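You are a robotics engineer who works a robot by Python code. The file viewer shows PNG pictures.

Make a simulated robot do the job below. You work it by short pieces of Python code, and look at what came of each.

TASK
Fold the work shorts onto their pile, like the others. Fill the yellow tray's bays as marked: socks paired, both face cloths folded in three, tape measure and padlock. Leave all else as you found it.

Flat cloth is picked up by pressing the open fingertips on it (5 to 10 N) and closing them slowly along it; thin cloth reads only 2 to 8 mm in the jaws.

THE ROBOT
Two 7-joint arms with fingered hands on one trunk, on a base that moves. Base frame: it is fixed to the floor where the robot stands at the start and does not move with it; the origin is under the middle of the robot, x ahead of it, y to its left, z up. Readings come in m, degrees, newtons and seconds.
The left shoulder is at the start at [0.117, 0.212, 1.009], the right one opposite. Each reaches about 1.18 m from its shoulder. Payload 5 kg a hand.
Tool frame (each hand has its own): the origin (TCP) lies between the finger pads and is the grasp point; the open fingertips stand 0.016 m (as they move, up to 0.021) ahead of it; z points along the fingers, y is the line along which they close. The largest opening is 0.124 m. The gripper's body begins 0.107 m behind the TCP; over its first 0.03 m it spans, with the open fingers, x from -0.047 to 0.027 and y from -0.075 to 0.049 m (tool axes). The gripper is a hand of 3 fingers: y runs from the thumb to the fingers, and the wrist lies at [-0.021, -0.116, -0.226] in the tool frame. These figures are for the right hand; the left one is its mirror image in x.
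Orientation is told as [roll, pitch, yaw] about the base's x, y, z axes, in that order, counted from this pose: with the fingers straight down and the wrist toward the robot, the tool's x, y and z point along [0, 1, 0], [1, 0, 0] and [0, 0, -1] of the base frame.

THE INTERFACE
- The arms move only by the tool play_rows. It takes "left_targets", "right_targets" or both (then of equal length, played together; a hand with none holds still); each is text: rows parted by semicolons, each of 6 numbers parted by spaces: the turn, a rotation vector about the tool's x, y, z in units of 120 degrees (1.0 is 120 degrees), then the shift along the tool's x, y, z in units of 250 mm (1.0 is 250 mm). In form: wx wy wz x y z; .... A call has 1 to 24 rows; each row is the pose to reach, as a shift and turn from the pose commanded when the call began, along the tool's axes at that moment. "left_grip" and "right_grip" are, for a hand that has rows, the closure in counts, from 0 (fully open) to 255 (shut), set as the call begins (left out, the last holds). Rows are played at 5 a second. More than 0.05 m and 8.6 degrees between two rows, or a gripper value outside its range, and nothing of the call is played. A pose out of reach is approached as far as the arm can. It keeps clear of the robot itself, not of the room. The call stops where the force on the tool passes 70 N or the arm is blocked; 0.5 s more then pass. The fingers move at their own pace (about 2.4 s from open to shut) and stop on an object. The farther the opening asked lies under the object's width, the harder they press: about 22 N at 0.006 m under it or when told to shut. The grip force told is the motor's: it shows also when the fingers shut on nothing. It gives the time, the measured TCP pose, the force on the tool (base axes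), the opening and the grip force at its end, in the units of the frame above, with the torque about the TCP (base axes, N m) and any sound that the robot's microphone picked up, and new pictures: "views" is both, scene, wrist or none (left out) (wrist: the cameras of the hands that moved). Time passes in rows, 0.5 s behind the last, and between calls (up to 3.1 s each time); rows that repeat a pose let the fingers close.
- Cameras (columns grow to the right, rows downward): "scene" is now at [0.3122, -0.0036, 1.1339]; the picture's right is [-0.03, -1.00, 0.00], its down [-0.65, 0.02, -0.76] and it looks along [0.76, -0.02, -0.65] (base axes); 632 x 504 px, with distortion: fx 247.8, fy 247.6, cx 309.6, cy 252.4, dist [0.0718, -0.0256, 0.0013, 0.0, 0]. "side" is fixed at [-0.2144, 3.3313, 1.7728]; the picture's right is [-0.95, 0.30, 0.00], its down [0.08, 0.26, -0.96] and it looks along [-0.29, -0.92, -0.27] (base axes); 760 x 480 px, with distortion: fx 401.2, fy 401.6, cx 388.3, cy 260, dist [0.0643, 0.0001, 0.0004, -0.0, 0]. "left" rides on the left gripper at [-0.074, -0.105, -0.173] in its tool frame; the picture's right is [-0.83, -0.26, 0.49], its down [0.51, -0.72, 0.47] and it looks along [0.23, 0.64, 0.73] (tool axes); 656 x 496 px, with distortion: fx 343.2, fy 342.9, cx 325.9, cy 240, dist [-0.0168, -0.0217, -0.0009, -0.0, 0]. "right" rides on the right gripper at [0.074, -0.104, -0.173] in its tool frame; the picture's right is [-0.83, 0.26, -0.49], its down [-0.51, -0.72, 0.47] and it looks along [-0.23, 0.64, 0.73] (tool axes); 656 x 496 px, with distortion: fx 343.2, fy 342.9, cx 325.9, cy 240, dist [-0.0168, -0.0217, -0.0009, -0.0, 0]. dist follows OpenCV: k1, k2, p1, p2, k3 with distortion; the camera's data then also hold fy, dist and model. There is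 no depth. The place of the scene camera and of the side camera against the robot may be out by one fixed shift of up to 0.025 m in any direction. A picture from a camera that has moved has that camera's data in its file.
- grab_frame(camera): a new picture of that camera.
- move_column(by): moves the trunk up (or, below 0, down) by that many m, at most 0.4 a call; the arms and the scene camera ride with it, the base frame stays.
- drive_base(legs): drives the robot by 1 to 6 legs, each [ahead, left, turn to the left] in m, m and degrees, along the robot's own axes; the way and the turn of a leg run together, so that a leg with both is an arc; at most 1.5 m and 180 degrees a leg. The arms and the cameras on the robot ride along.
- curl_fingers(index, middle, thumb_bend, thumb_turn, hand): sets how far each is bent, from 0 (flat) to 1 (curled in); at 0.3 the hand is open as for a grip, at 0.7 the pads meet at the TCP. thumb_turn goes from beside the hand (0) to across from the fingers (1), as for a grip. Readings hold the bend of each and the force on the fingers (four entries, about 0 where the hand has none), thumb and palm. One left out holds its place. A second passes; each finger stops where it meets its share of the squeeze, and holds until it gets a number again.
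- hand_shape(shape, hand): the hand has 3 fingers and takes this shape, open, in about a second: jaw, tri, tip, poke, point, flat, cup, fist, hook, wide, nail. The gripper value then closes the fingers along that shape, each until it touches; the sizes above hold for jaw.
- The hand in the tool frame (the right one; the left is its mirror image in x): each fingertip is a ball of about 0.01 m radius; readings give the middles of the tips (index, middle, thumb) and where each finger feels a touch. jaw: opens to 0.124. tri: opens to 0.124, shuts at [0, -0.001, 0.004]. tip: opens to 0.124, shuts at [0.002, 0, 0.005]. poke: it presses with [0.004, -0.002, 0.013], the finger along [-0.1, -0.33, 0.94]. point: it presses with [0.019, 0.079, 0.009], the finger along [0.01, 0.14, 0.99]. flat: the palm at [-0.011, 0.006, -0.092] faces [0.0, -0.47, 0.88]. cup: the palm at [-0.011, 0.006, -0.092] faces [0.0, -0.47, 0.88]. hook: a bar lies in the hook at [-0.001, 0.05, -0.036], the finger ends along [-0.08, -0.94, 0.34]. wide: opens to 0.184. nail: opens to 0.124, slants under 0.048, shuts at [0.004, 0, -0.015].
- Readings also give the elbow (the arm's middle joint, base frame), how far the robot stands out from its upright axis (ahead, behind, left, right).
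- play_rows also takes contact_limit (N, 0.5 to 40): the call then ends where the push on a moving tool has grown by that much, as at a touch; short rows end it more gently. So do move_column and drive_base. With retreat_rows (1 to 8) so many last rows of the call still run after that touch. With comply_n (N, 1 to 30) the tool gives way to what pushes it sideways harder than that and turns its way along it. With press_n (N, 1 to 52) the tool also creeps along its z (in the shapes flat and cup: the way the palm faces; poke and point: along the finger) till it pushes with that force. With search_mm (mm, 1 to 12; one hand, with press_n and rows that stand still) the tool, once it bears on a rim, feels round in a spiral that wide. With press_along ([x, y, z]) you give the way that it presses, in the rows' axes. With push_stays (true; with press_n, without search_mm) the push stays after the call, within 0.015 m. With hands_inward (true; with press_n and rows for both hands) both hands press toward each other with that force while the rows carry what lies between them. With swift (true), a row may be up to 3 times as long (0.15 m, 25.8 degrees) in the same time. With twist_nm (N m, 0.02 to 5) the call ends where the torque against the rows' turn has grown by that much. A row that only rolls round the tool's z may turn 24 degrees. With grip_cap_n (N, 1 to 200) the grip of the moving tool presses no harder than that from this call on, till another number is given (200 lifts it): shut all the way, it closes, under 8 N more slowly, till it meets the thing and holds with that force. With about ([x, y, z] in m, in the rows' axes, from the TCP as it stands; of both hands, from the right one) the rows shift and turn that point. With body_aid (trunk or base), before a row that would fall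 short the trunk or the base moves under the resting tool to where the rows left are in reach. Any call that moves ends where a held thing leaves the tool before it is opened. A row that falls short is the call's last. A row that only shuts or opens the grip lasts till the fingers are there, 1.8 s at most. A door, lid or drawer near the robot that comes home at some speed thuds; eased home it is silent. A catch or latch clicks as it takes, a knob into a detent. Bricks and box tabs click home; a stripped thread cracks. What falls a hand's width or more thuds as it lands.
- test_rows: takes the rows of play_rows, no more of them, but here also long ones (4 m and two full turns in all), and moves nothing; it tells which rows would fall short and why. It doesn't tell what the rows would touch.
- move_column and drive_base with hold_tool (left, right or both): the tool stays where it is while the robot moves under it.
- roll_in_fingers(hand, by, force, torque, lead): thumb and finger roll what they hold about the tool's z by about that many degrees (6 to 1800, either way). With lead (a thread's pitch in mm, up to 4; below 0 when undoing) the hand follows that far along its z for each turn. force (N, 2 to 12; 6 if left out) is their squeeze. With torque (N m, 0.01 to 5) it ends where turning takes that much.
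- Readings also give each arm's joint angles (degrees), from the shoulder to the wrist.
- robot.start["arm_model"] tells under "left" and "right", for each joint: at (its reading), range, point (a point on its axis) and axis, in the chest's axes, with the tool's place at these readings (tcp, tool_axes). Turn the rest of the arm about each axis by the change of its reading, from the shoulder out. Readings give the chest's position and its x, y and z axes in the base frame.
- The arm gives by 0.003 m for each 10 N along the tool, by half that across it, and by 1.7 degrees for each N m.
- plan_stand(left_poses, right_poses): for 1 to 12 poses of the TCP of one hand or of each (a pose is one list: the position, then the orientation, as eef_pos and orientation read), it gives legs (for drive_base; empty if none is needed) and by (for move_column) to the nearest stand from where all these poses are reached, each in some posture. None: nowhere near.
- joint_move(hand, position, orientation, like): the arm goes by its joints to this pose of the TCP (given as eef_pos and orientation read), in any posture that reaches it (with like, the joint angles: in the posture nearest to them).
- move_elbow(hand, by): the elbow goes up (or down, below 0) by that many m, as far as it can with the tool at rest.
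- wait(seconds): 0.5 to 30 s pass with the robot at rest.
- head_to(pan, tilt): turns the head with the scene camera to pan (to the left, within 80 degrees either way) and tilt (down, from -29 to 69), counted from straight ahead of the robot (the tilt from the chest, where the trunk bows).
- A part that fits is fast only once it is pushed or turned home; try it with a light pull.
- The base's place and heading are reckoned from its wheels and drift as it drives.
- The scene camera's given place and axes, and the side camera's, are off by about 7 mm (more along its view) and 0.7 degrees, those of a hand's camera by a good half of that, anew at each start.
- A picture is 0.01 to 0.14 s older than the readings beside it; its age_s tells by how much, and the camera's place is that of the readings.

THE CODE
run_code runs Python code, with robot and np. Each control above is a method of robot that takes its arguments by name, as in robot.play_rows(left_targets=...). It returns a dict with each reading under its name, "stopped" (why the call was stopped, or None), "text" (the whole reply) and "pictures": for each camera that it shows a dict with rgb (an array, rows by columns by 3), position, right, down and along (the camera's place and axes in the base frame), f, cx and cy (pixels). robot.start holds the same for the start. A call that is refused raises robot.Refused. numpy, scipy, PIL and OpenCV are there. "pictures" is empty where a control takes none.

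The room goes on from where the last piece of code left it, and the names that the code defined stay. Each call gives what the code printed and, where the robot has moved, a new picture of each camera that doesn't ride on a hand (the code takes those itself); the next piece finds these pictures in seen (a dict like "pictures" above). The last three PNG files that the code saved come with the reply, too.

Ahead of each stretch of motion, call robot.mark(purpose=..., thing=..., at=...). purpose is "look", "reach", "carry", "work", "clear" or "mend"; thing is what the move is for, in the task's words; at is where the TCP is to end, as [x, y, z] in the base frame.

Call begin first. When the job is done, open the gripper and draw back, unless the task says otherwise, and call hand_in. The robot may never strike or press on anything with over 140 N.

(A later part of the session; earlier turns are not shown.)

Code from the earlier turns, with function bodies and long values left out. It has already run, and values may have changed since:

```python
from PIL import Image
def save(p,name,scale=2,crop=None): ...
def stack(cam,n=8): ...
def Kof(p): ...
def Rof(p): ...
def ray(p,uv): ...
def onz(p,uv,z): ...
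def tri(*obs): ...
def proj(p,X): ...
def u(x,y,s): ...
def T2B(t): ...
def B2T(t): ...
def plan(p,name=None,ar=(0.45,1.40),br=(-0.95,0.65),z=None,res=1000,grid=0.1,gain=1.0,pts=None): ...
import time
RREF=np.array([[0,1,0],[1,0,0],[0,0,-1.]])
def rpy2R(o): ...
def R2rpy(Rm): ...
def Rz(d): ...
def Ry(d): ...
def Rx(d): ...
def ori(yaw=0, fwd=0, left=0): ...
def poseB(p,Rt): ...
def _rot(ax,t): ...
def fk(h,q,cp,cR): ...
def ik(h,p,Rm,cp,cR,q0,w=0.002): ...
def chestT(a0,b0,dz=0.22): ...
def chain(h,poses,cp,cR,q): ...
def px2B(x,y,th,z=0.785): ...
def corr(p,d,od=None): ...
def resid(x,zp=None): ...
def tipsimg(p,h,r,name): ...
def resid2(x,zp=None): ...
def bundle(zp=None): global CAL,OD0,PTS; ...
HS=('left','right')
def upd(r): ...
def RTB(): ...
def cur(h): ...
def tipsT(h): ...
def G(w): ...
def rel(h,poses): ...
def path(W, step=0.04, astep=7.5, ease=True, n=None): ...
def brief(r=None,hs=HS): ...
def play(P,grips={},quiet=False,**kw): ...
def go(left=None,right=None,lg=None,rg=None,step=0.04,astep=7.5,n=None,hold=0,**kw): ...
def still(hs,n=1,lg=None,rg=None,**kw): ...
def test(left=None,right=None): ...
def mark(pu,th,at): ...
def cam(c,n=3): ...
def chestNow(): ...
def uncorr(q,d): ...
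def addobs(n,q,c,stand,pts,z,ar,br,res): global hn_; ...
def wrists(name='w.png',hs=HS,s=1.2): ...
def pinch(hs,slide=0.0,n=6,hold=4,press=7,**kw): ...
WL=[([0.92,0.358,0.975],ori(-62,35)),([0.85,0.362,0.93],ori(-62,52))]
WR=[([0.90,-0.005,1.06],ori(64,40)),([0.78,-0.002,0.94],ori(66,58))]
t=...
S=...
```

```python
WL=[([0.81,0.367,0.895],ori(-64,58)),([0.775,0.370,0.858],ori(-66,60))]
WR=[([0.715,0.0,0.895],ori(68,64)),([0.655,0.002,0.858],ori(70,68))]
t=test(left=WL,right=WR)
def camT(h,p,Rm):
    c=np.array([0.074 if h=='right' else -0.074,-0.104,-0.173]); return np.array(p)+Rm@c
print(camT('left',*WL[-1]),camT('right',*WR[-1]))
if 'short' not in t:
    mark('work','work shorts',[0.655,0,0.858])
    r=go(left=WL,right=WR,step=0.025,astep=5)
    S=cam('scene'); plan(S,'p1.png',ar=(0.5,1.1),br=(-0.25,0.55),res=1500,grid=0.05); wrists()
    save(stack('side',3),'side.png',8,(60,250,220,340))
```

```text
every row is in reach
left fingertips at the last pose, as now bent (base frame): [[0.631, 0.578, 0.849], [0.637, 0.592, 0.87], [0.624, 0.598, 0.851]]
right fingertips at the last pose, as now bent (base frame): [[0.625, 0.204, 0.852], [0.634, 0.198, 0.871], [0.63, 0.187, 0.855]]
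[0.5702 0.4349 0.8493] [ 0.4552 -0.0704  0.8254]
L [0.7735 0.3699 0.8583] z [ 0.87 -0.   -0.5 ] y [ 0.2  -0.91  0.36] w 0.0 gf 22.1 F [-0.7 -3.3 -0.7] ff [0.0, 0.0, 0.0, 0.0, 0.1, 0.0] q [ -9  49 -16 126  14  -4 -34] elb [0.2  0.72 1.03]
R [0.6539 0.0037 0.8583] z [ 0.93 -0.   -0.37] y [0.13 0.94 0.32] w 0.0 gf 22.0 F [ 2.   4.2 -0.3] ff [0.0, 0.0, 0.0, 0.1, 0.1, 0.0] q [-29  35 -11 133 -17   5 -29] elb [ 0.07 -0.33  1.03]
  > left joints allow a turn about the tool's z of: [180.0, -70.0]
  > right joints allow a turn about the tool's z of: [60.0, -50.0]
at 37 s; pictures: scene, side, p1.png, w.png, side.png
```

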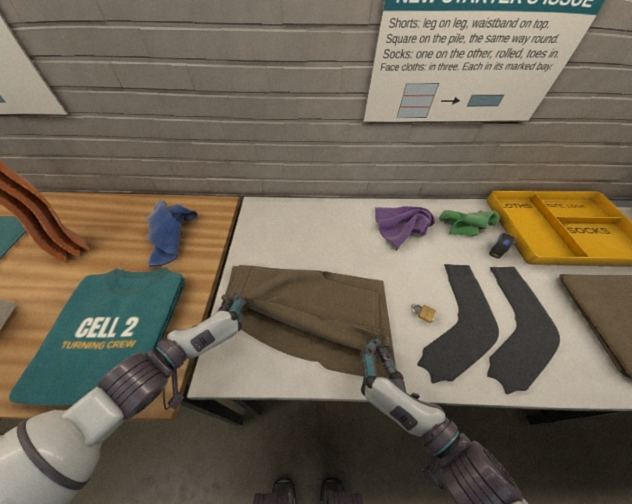

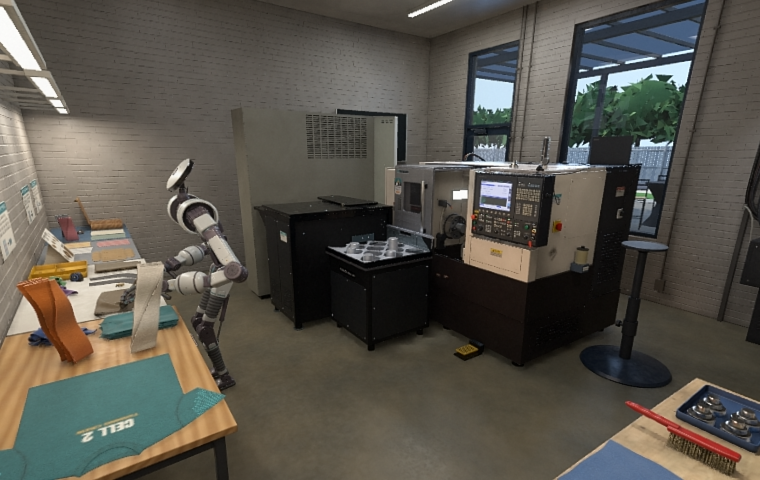

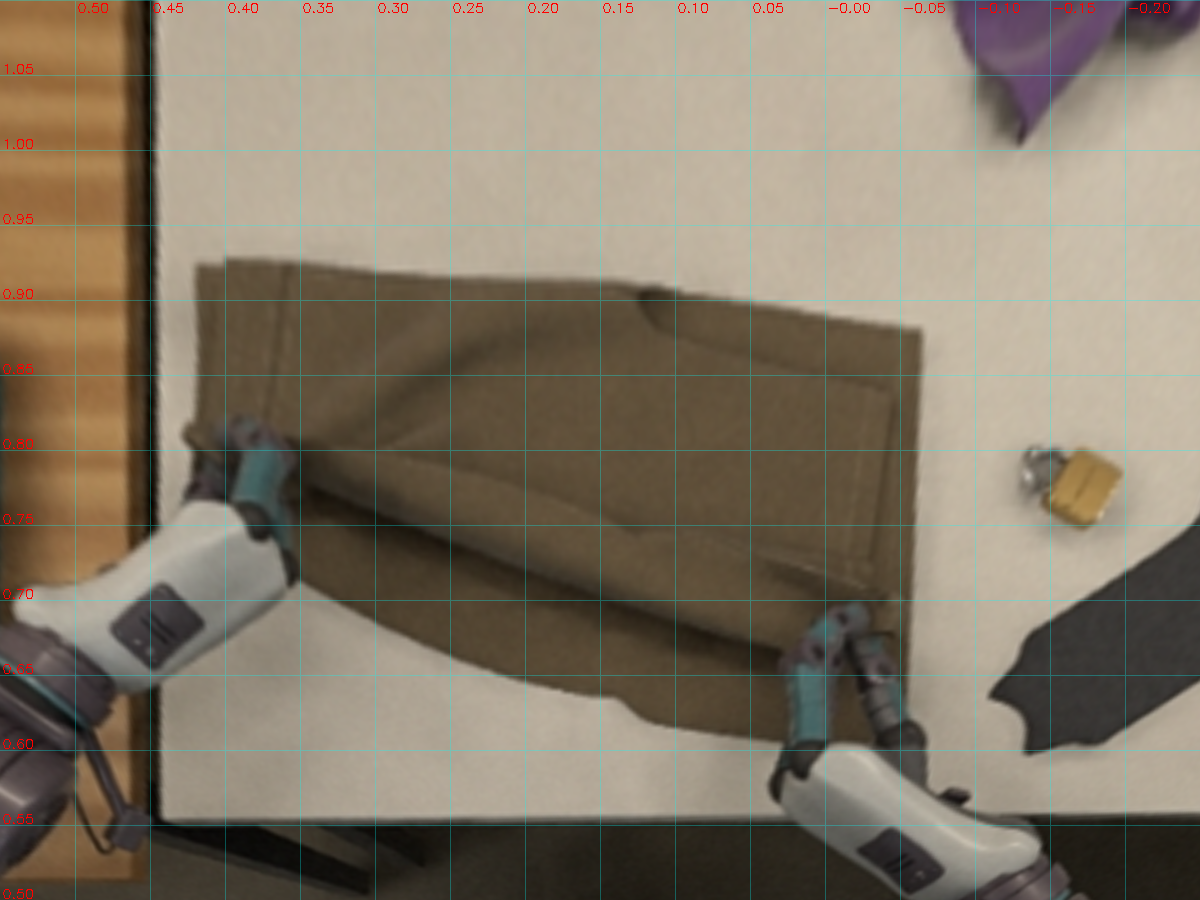

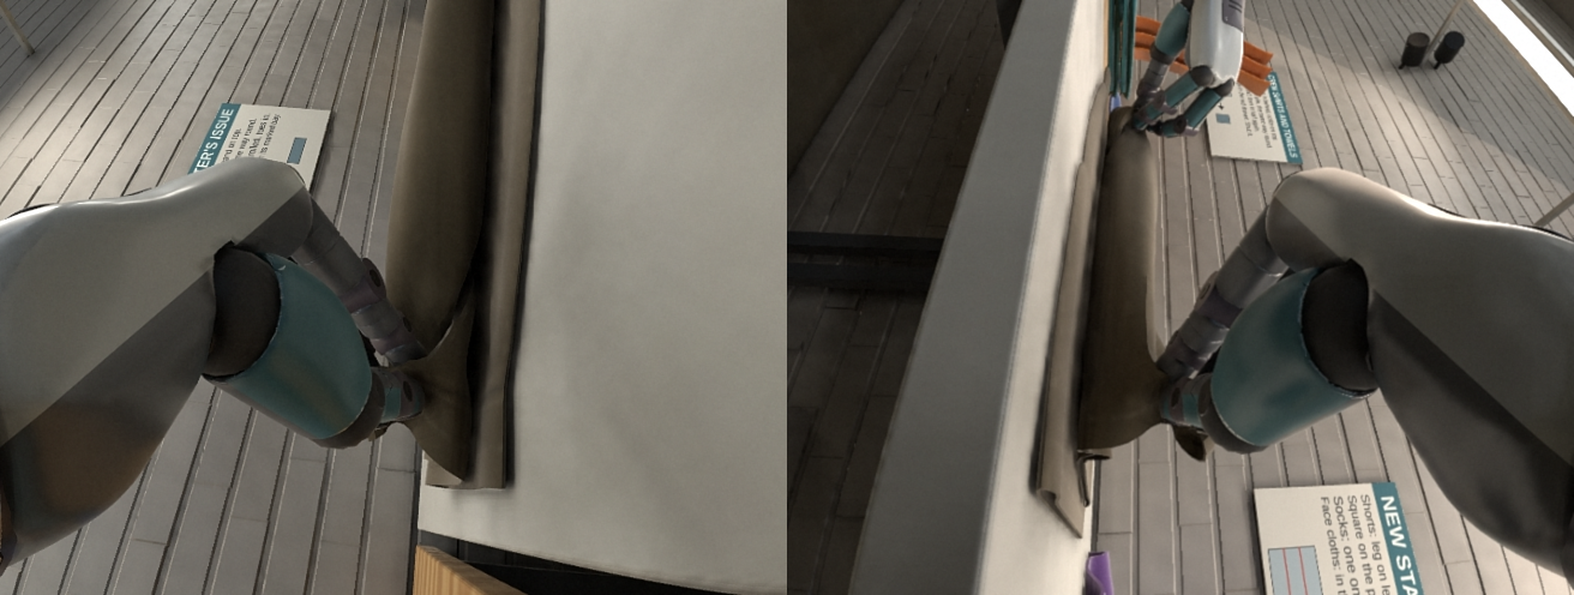

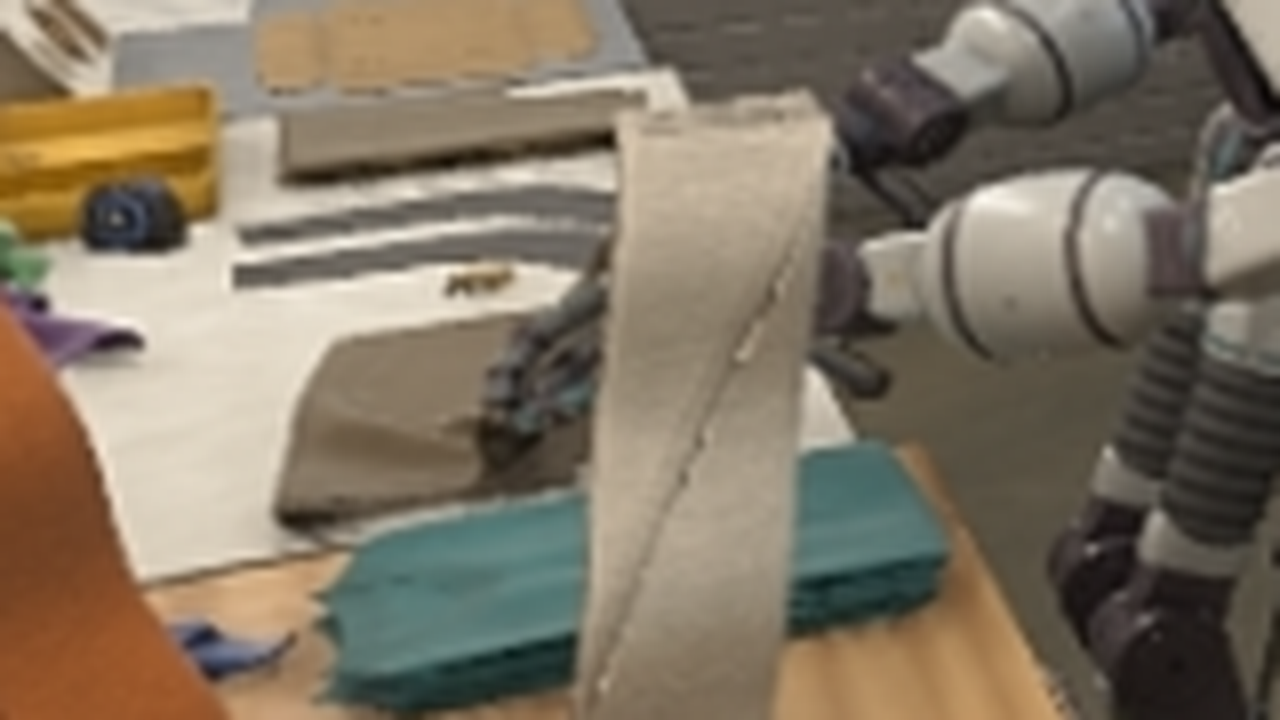

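```python
mark('work','work shorts',[0.645,0,0.843])
r=go(left=[([0.76,0.368,0.846],ori(-66,60))],right=[([0.642,0.006,0.843],ori(70,68))],step=0.01,quiet=True)
mark('clear','work shorts',[0.66,-0.1,0.92])
r=still(HS,4,lg=G(0.04),rg=G(0.04))
wrists('w0.png')
WL=[([0.735,0.385,0.87],ori(-66,58)),([0.74,0.46,0.93],ori(-70,40))]
WR=[([0.625,-0.01,0.865],ori(70,64)),([0.68,-0.12,0.93],ori(70,45))]
t=test(left=WL,right=WR)
if 'short' not in t:
    r=go(left=WL,right=WR)
S=cam('scene'); plan(S,'p1.png',ar=(0.5,1.1),br=(-0.25,0.55),res=1500,grid=0.05,gain=1.3); wrists()
```

```text
L [0.7605 0.3686 0.8467] z [ 0.87  0.   -0.5 ] y [ 0.21 -0.91  0.35] w 0.0415 gf 0.0 F [ 0.1  0.8 -0.3] ff [0.0, 0.0, 0.0, 0.0, 0.0, 0.2] q [-11  48 -15 126  12  -3 -34] elb [0.19 0.71 1.03]
R [0.6425 0.0045 0.8432] z [ 0.93 -0.   -0.38] y [0.13 0.94 0.31] w 0.0411 gf 0.2 F [0.4 0.3 0.3] ff [0.0, 0.1, 0.1, 0.1, 0.1, 0.1] q [-30  34 -11 132 -18   6 -29] elb [ 0.06 -0.32  1.03]
  > left_mean force: [0.14, 0.23, -0.34]
  > right_mean force: [0.3, 1.02, 0.23]
  > left joints allow a turn about the tool's z of: [170.0, -70.0]
  > right joints allow a turn about the tool's z of: [60.0, -60.0]
every row is in reach
left fingertips at the last pose, as now bent (base frame): [[0.582, 0.633, 0.927], [0.596, 0.646, 0.941], [0.554, 0.687, 0.92]]
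right fingertips at the last pose, as now bent (base frame): [[0.681, 0.121, 0.928], [0.699, 0.118, 0.944], [0.689, 0.061, 0.92]]
L [0.7412 0.4596 0.9303] z [ 0.64 -0.   -0.77] y [ 0.26 -0.94  0.22] w 0.0411 gf 0.1 F [ 0.2  0.6 -0.1] ff [0.1, 0.1, 0.0, 0.1, 0.0, 0.0] q [-32  81  11 135  33  -9 -17] elb [0.27 0.84 1.26]
R [ 0.6808 -0.1207  0.9294] z [ 0.71  0.01 -0.71] y [0.24 0.94 0.25] w 0.0411 gf 0.1 F [0.3 0.6 0.3] ff [0.0, 0.1, 0.0, 0.0, 0.1, 0.0] q [-47  69  20 142   8  -8  -6] elb [ 0.2  -0.51  1.24]
  > left joints allow a turn about the tool's z of: [0.0, -80.0]
  > right joints allow a turn about the tool's z of: [90.0, -10.0]
at 42 s; pictures: scene, side, w0.png, p1.png, w.png
```

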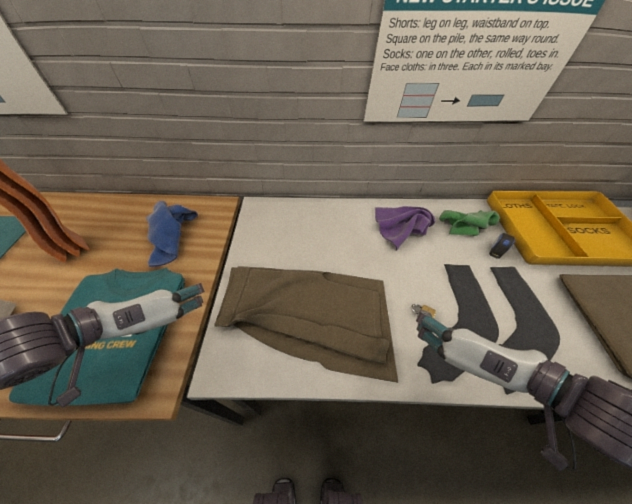

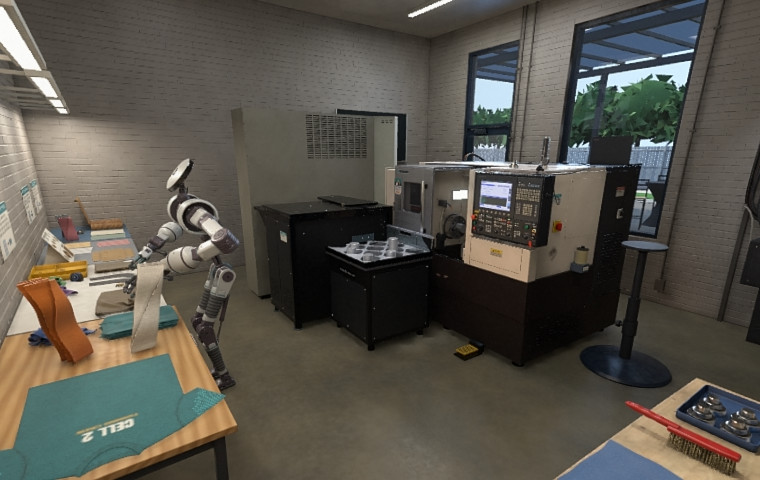

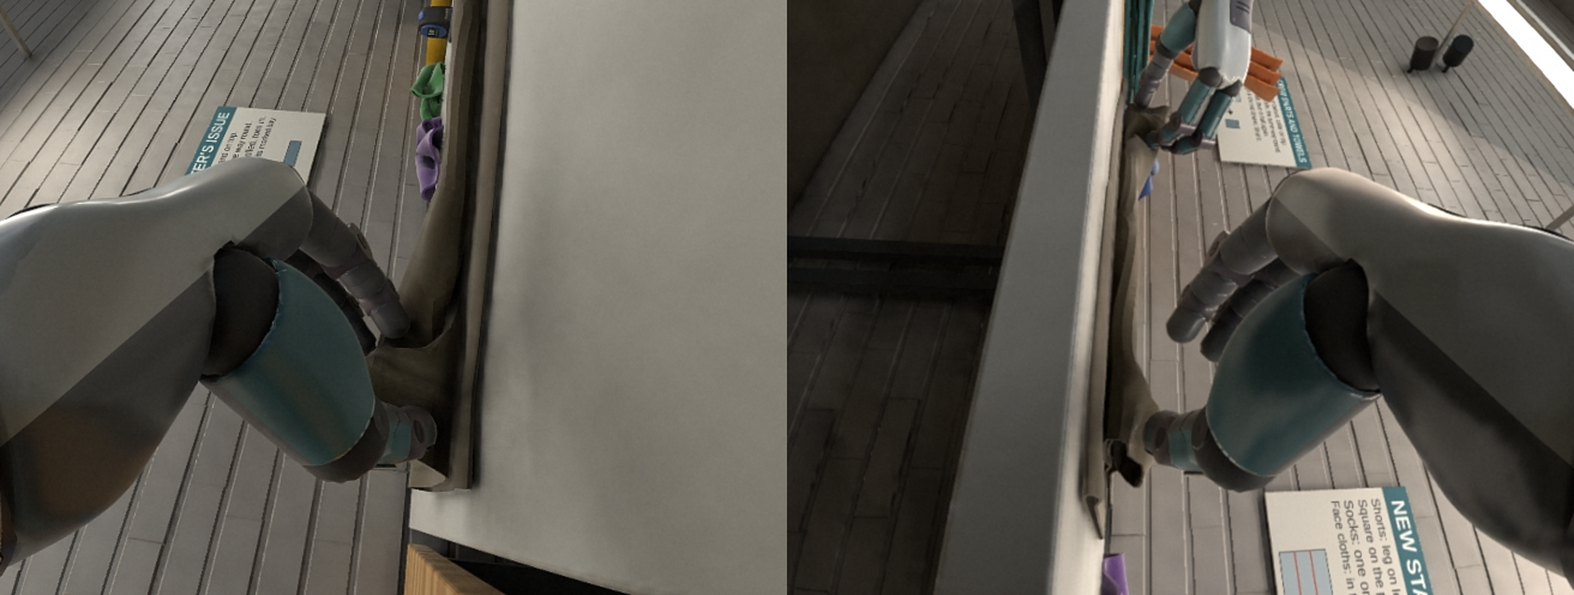

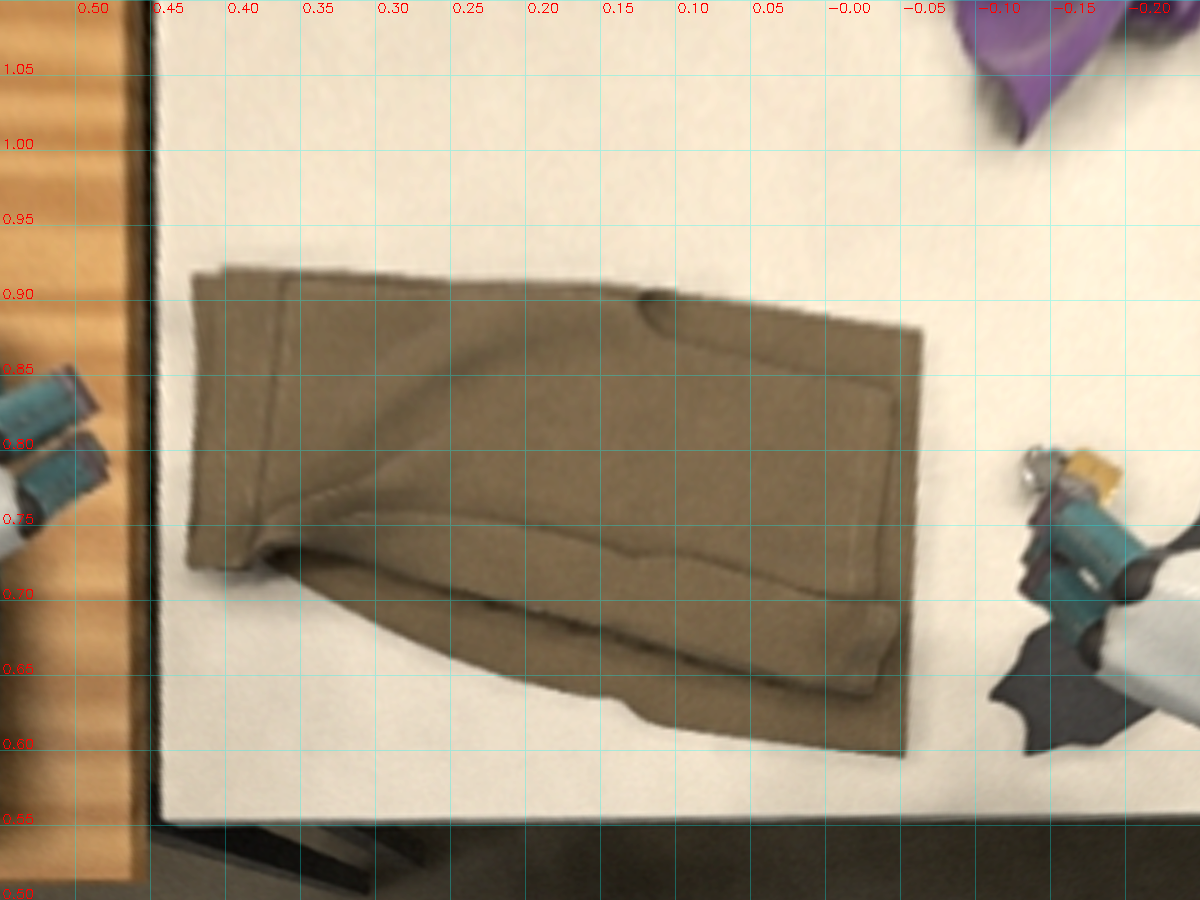

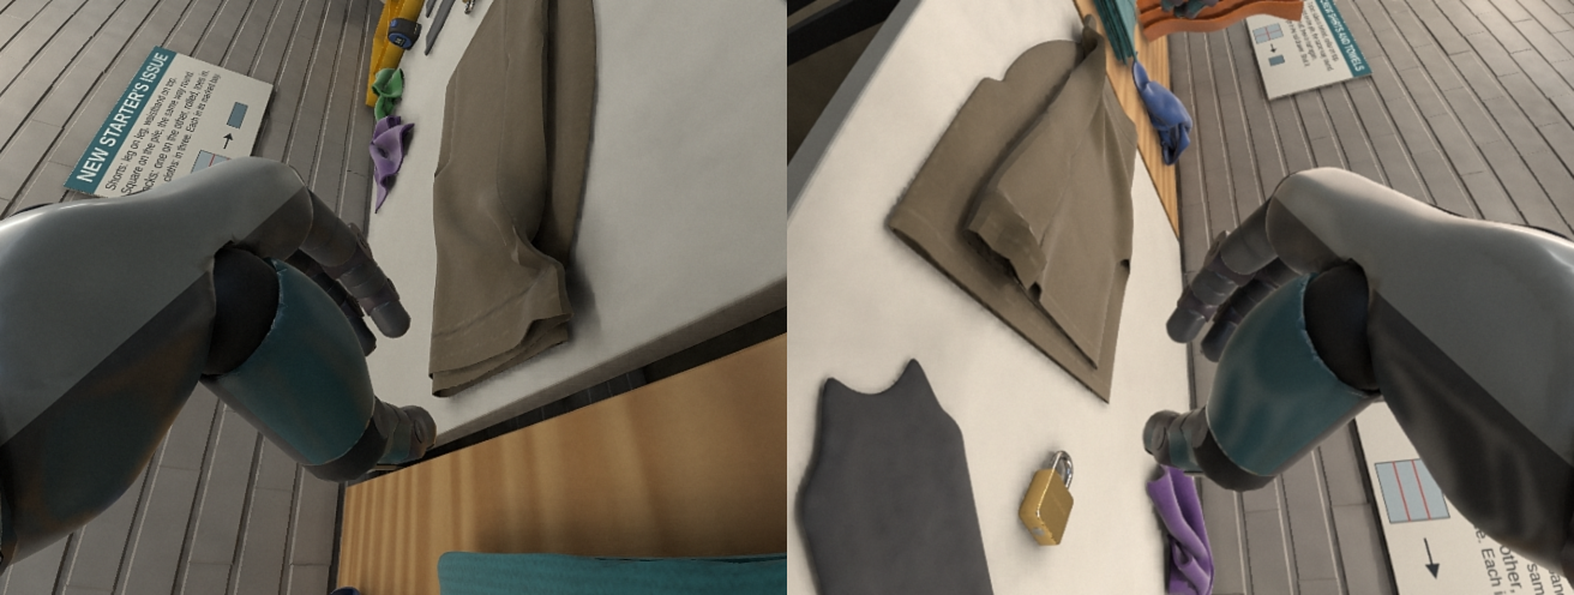

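```python
HSP=np.array([[0,0.015,-0.015,.022],[-.004,.04,-.055,.026],[-.006,.025,-.10,.032],[0,-.03,-.035,.018],[0,-.04,-.085,.025],[-.01,-.02,-.135,.038],[-.018,-.06,-.165,.04],[-.021,-.083,-.182,.052],[-.021,-.116,-.226,.06],[.074,-.104,-.173,.028]])
def hsph(h,p,Rm,pts=None):
    c=HSP[:,:3]*([-1,1,1] if h=='left' else 1); C=np.array(p)+c@Rm.T; rr=HSP[:,3]
    if pts is not None:
        w,e=pts[5],pts[3]; d=(e-w)/np.linalg.norm(e-w)
        C=np.vstack([C,[w+d*s for s in (0.08,0.16,0.23,0.33,0.44)]]); rr=np.r_[rr,0.045,0.07,0.08,0.045,0.06]
    return C,rr
def clear2(A,B): return (np.linalg.norm(A[0][:,None]-B[0][None],axis=2)-A[1][:,None]-B[1][None]).min()
def oriy(yaw,l0,rot=0,fw=0):
    # yaw, lean l0 about own closing axis (fingers toward own left), then rot about table a axis (fingers toward +b), fw about b
    return Ry(-fw)@Rx(rot)@Rz(yaw)@Rx(l0)@RREF
res=[]
for yl in (-45,-30,-15,0,15):
  for yr in (-30,-15,0,15,30,45):
    for ll in (-35,-20,0):
      for lr in (-20,0,15):
        c=clear2(hsph('left',[0.755,0.39,0.82],oriy(yl,ll)),hsph('right',[0.895,0.39,0.82],oriy(yr,lr)))
        # max rotation before the hand gets too low
        mx=0
        for rot in range(30,121,5):
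            lo=min((hsph(h,[0,0,0],oriy(y,l,rot))[0][:,2]-HSP[:,3])[1:].min() for h,y,l in (('left',yl,ll),('right',yr,lr)))
            if lo>-0.035: mx=rot
            else: break
        res.append((round(c,3),mx,yl,yr,ll,lr))
res=[x for x in res if x[0]>0.018]; res.sort(key=lambda x:(-x[1],-x[0])); 
for x in res[:25]: print(x)
```

```text
(np.float64(0.026), 100, 0, -15, -35, -20)
(np.float64(0.034), 95, 15, -15, -35, -20)
(np.float64(0.03), 95, 15, 0, -35, -20)
(np.float64(0.045), 90, 15, -30, -35, -20)
(np.float64(0.036), 90, 0, -30, -35, -20)
(np.float64(0.023), 90, -15, -30, -35, -20)
(np.float64(0.021), 90, -15, -30, -20, -20)
(np.float64(0.03), 85, 0, -30, -20, -20)
(np.float64(0.039), 80, 15, -15, -35, 0)
(np.float64(0.035), 80, 15, -30, -20, -20)
(np.float64(0.031), 80, -30, -30, 0, -20)
(np.float64(0.027), 80, 0, -15, -35, 0)
(np.float64(0.024), 80, 15, -15, -20, 0)
(np.float64(0.021), 80, 15, -15, -20, -20)
(np.float64(0.041), 75, -15, -30, 0, -20)
(np.float64(0.039), 75, 15, -30, -35, 0)
(np.float64(0.037), 75, 15, 0, -35, 0)
(np.float64(0.028), 75, 0, -30, -35, 0)
(np.float64(0.023), 75, 0, 0, -35, 0)
(np.float64(0.023), 75, 15, 0, -20, 0)
(np.float64(0.019), 75, -15, -15, 0, -20)
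(np.float64(0.043), 70, 15, -15, -35, 15)
(np.float64(0.032), 70, 15, 15, -35, 0)
(np.float64(0.031), 70, 0, -15, -35, 15)
(np.float64(0.023), 70, 0, 15, -35, 0)
at 42 s; pictures: none, as the robot has not moved
```

```python
def tq(left=None,right=None):
    a={h+'_targets':rel(h,w) for h,w in (('left',left),('right',right)) if w is not None}
    t=robot.test_rows(**a)['text']; return ' | '.join(l.split('; with body_aid')[0].replace(' (1 is at the shoulder)','').replace(' hand would fall short','') for l in t.split('\n') if 'fingertips' not in l)
t0=time.time()
for yl,yr,ll,lr in [(15,-15,-20,0),(15,0,-20,0),(-15,-15,0,-20),(-30,-30,0,-20),(15,-15,0,0),(25,-20,0,0),(30,0,0,0),(30,30,0,0),(-30,30,0,0),(-45,45,0,0),(0,-25,-10,-10),(45,60,0,0),(30,90,0,0)]:
    c=clear2(hsph('left',[0.755,0.39,0.82],oriy(yl,ll)),hsph('right',[0.895,0.39,0.82],oriy(yr,lr)))
    def both(b,z,rot,da=0): return ([0.755+da,b,z],oriy(yl,ll,rot)),([0.895+da,b,z],oriy(yr,lr,rot))
    seq=[both(0.385,0.88,0),both(0.385,0.82,0),both(0.36,1.05,35),both(0.36,1.2,55),both(0.36,1.32,65,0.12),both(0.6,1.08,65,0.12),both(0.36,0.87,75,0.12)]
    Lw=[([0.75,0.44,0.93],oriy(yl-20,ll))]+[s[0] for s in seq]; Rw=[([0.92,0.1,0.93],oriy(yr+20,lr))]+[s[1] for s in seq]
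    print((yl,yr,ll,lr),round(c,3),tq(Lw,Rw),round(time.time()-t0))
```

```text
(15, -15, -20, 0) 0.024 left: row 4, 5, 6 (row 4: joint 4 at its end; short by 0.101 m and 16.0 degrees; another posture of the arm reaches the last pose 2
(15, 0, -20, 0) 0.023 left: row 4, 5, 6 (row 4: joint 4 at its end; short by 0.101 m and 16.0 degrees; another posture of the arm reaches the last pose 4
(-15, -15, 0, -20) 0.019 left: row 3, 6, 8 (row 3: the arm would meet the other arm; short by 0.041 m and 0.0 degrees; another posture of the arm reaches the last pose | right: row 2 (row 2: the arm would meet the other arm; short by 0.032 m and 2.0 degrees; another posture of the arm reaches the last pose 7
(-30, -30, 0, -20) 0.031 right: row 1 (row 1: joint 4 at its end; short by 0.282 m and 75.0 degrees; another posture of the arm reaches the last pose 10
(15, -15, 0, 0) -0.0 left: row 2, 3 (row 2: the arm would meet the other arm; short by 0.012 m and 3.0 degrees; another posture of the arm reaches the last pose | right: row 2 (row 2: the arm would meet the other arm; short by 0.035 m and 2.0 degrees; another posture of the arm reaches the last pose 14
(25, -20, 0, 0) 0.001 right: row 2 (row 2: the arm would meet the other arm; short by 0.062 m and 4.0 degrees; another posture of the arm reaches the last pose 16
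(30, 0, 0, 0) 0.003 left: row 2, 3 (row 2: the arm would meet the other arm; short by 0.014 m and 4.0 degrees; another posture of the arm reaches the last pose | right: row 2 (row 2: the arm would meet the other arm; short by 0.047 m and 3.0 degrees; another posture of the arm reaches the last pose 19
(30, 30, 0, 0) -0.012 left: row 2, 3, 4 (row 2: the arm would meet the other arm; short by 0.003 m and 1.0 degrees; another posture of the arm reaches the last pose 20
(-30, 30, 0, 0) -0.02 every row is in reach 21
(-45, 45, 0, 0) -0.005 every row is in reach 22
(0, -25, -10, -10) 0.014 left: row 4, 5 (row 4: joint 4, 6 at its end; short by 0.047 m and 7.0 degrees; another posture of the arm reaches the last pose 24
(45, 60, 0, 0) 0.009 left: row 8 (row 8: the arm would meet the other arm; short by 0.073 m and 3.0 degrees; another posture of the arm reaches the last pose 26
(30, 90, 0, 0) 0.061 every row is in reach 26
at 42 s; pictures: scene, side
```

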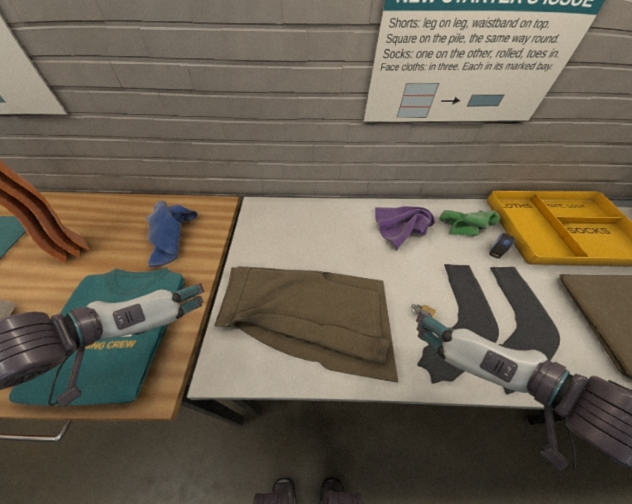

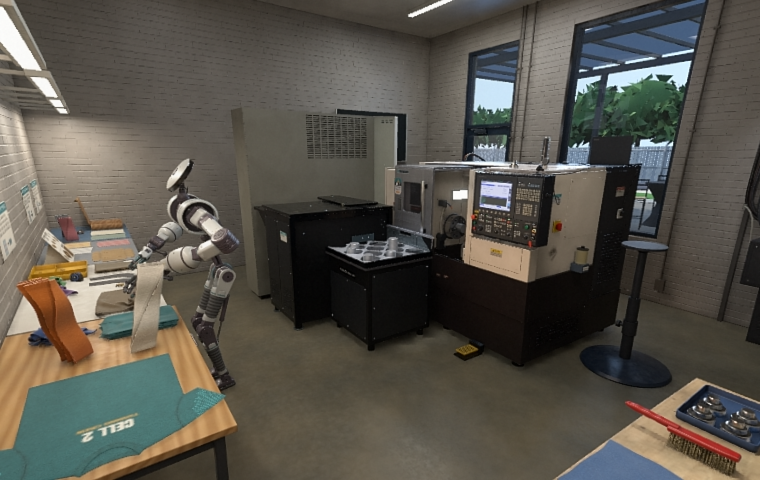

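```python
L6=cam('left',5); save(L6,'l.png',7,(330,170,520,360))
plan(L6,'p1.png',ar=(0.65,0.98),br=(0.25,0.5),res=3000,grid=0.025,z=0.802,gain=1.2)
S6=cam('scene',6); plan(S6,'p2.png',ar=(0.65,0.98),br=(0.25,0.5),res=3000,grid=0.025,z=0.806,gain=1.3)
```

```text
at 42 s; pictures: l.png, p1.png, p2.png
```

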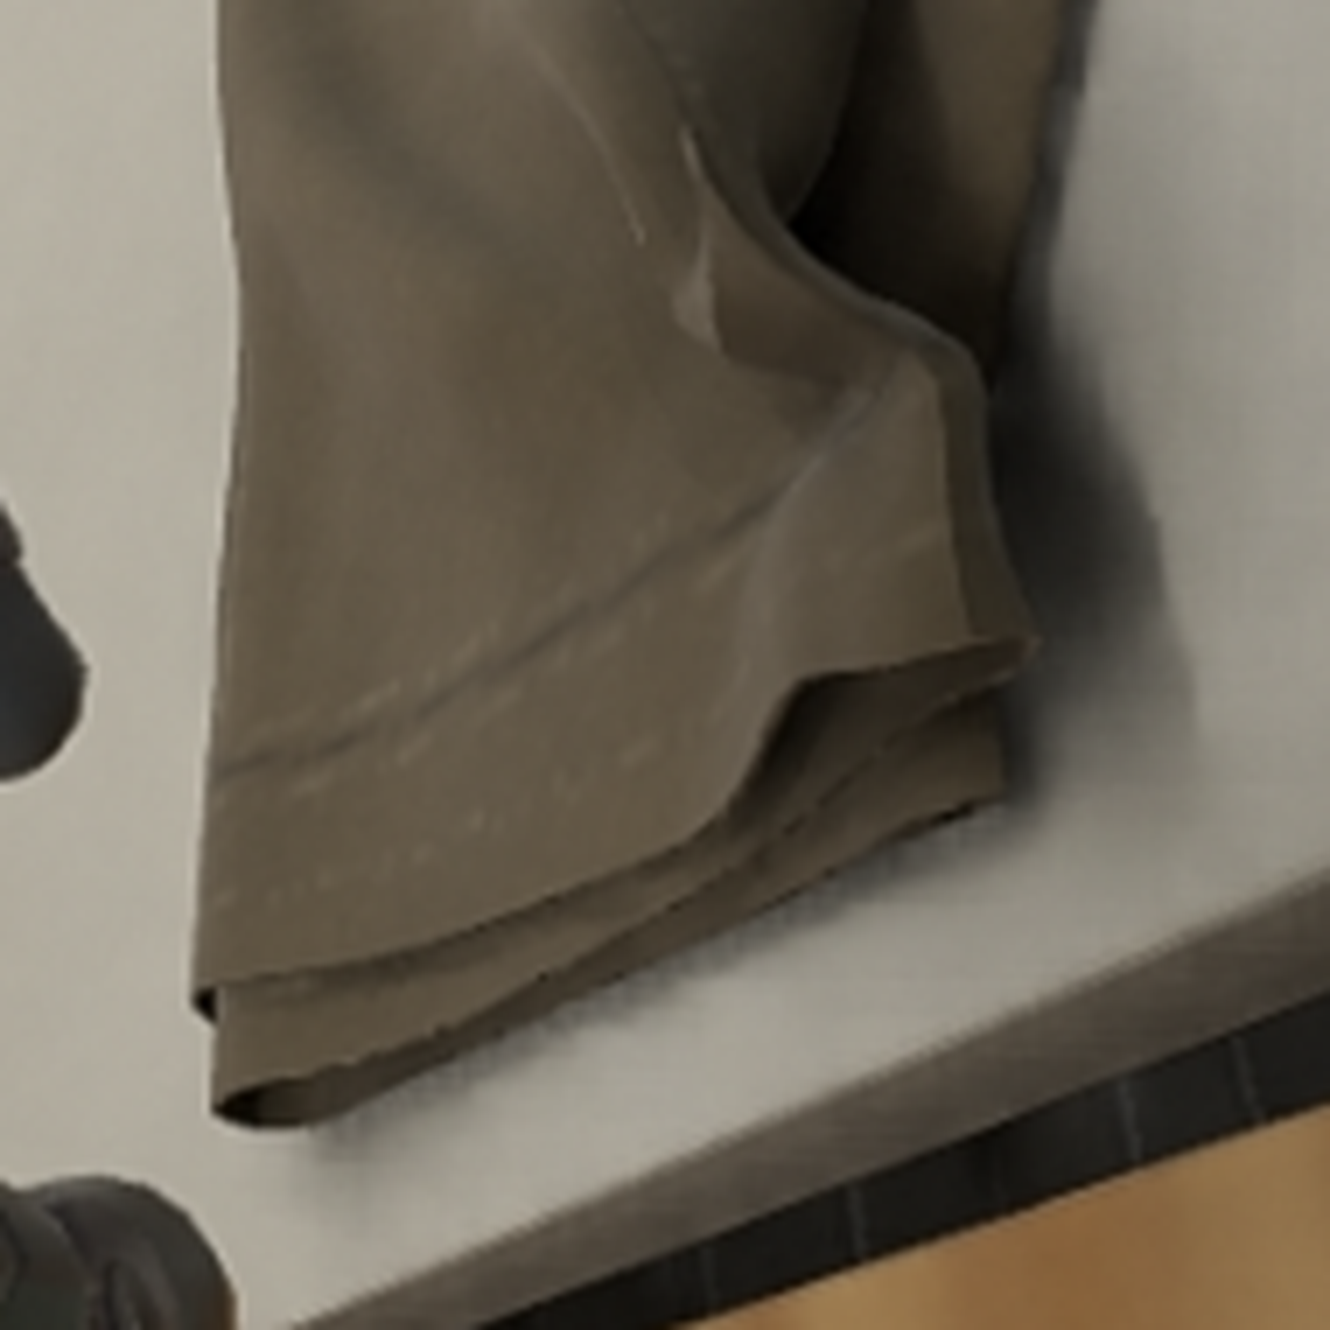

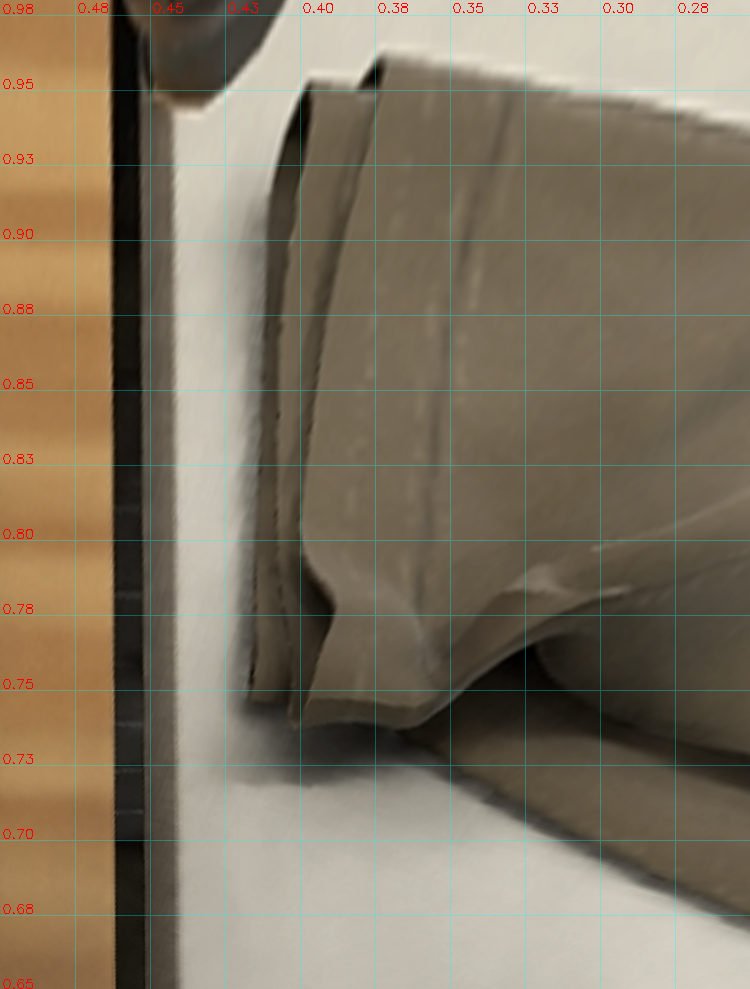

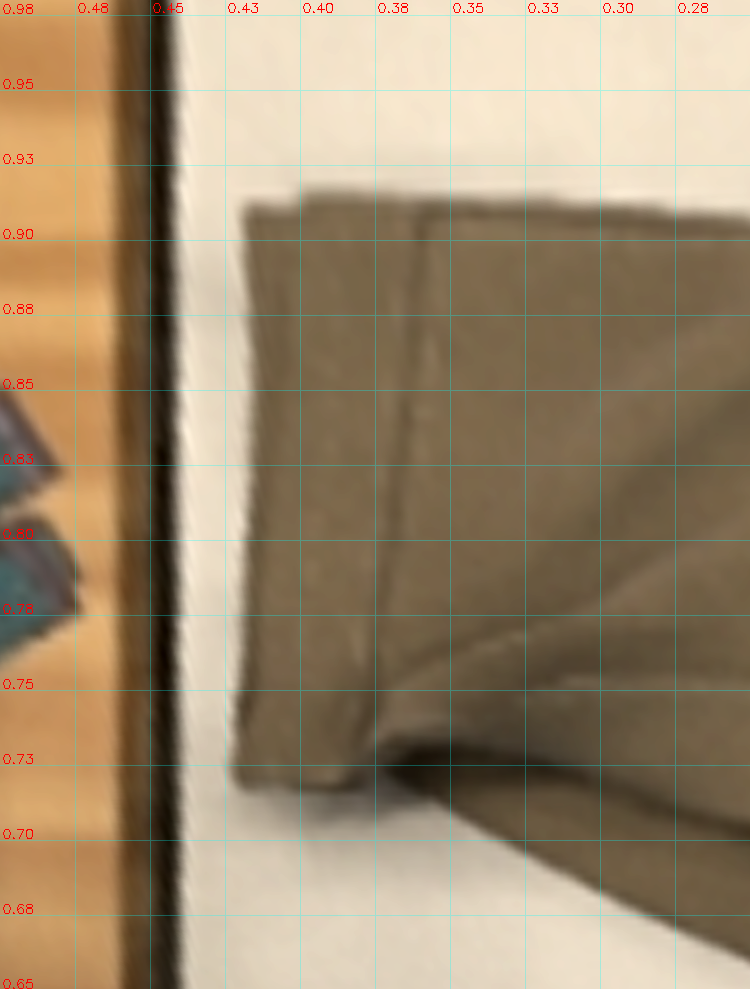

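```python
WL=[([0.76,0.43,0.92],ori(-25,15)),([0.772,0.392,0.86],ori(15))]
WR=[([0.86,0.15,0.92],ori(88,12)),([0.895,0.367,0.86],ori(102))]
print(clear2(hsph('left',*WL[-1]),hsph('right',*WR[-1])),clear2(hsph('left',[0.79,0.395,0.82],ori(15)),hsph('right',[0.897,0.35,0.815],ori(102))))
t=tq(WL+[([0.772,0.392,0.825],ori(15)),([0.79,0.395,0.825],ori(15))],WR+[([0.895,0.367,0.815],ori(102)),([0.897,0.35,0.815],ori(102))]); print(t)
if 'short' not in t:
    mark('reach','work shorts',[0.895,0.367,0.86])
    r=go(left=WL,right=WR)
    L5=cam('left');R5=cam('right')
    a=plan(L5,None,ar=(0.65,0.98),br=(0.25,0.5),res=2800,grid=0.025,z=0.812,pts=tipsT('left'));b=plan(R5,None,ar=(0.65,0.98),br=(0.25,0.5),res=2800,grid=0.025,z=0.806,pts=tipsT('right'))
    Image.fromarray(np.hstack([a,b])).save('p1.png'); wrists()
```

```text
0.02899775623671853 0.01597185725929459
every row is in reach
L [0.7715 0.392  0.859 ] z [-0.  0. -1.] y [ 0.97  0.26 -0.  ] w 0.0411 gf 0.0 F [ 0.1  0.1 -0.1] ff [0.0, 0.0, 0.1, 0.1, 0.0, 0.0] q [ 11  27 -14 134   2 -91  40] elb [0.3  0.58 0.9 ]
R [0.8945 0.3682 0.8577] z [ 0.   -0.01 -1.  ] y [-0.21  0.98 -0.01] w 0.0411 gf 0.1 F [0.3 0.5 0.3] ff [0.0, 0.0, 0.0, 0.0, 0.0, 0.1] q [ 63   9 -59  82  70 -75 -46] elb [ 0.68 -0.09  1.02]
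  > left joints allow a turn about the tool's z of: [260.0, -90.0]
  > right joints allow a turn about the tool's z of: [90.0, -140.0]
at 47 s; pictures: scene, side, p1.png, w.png
```

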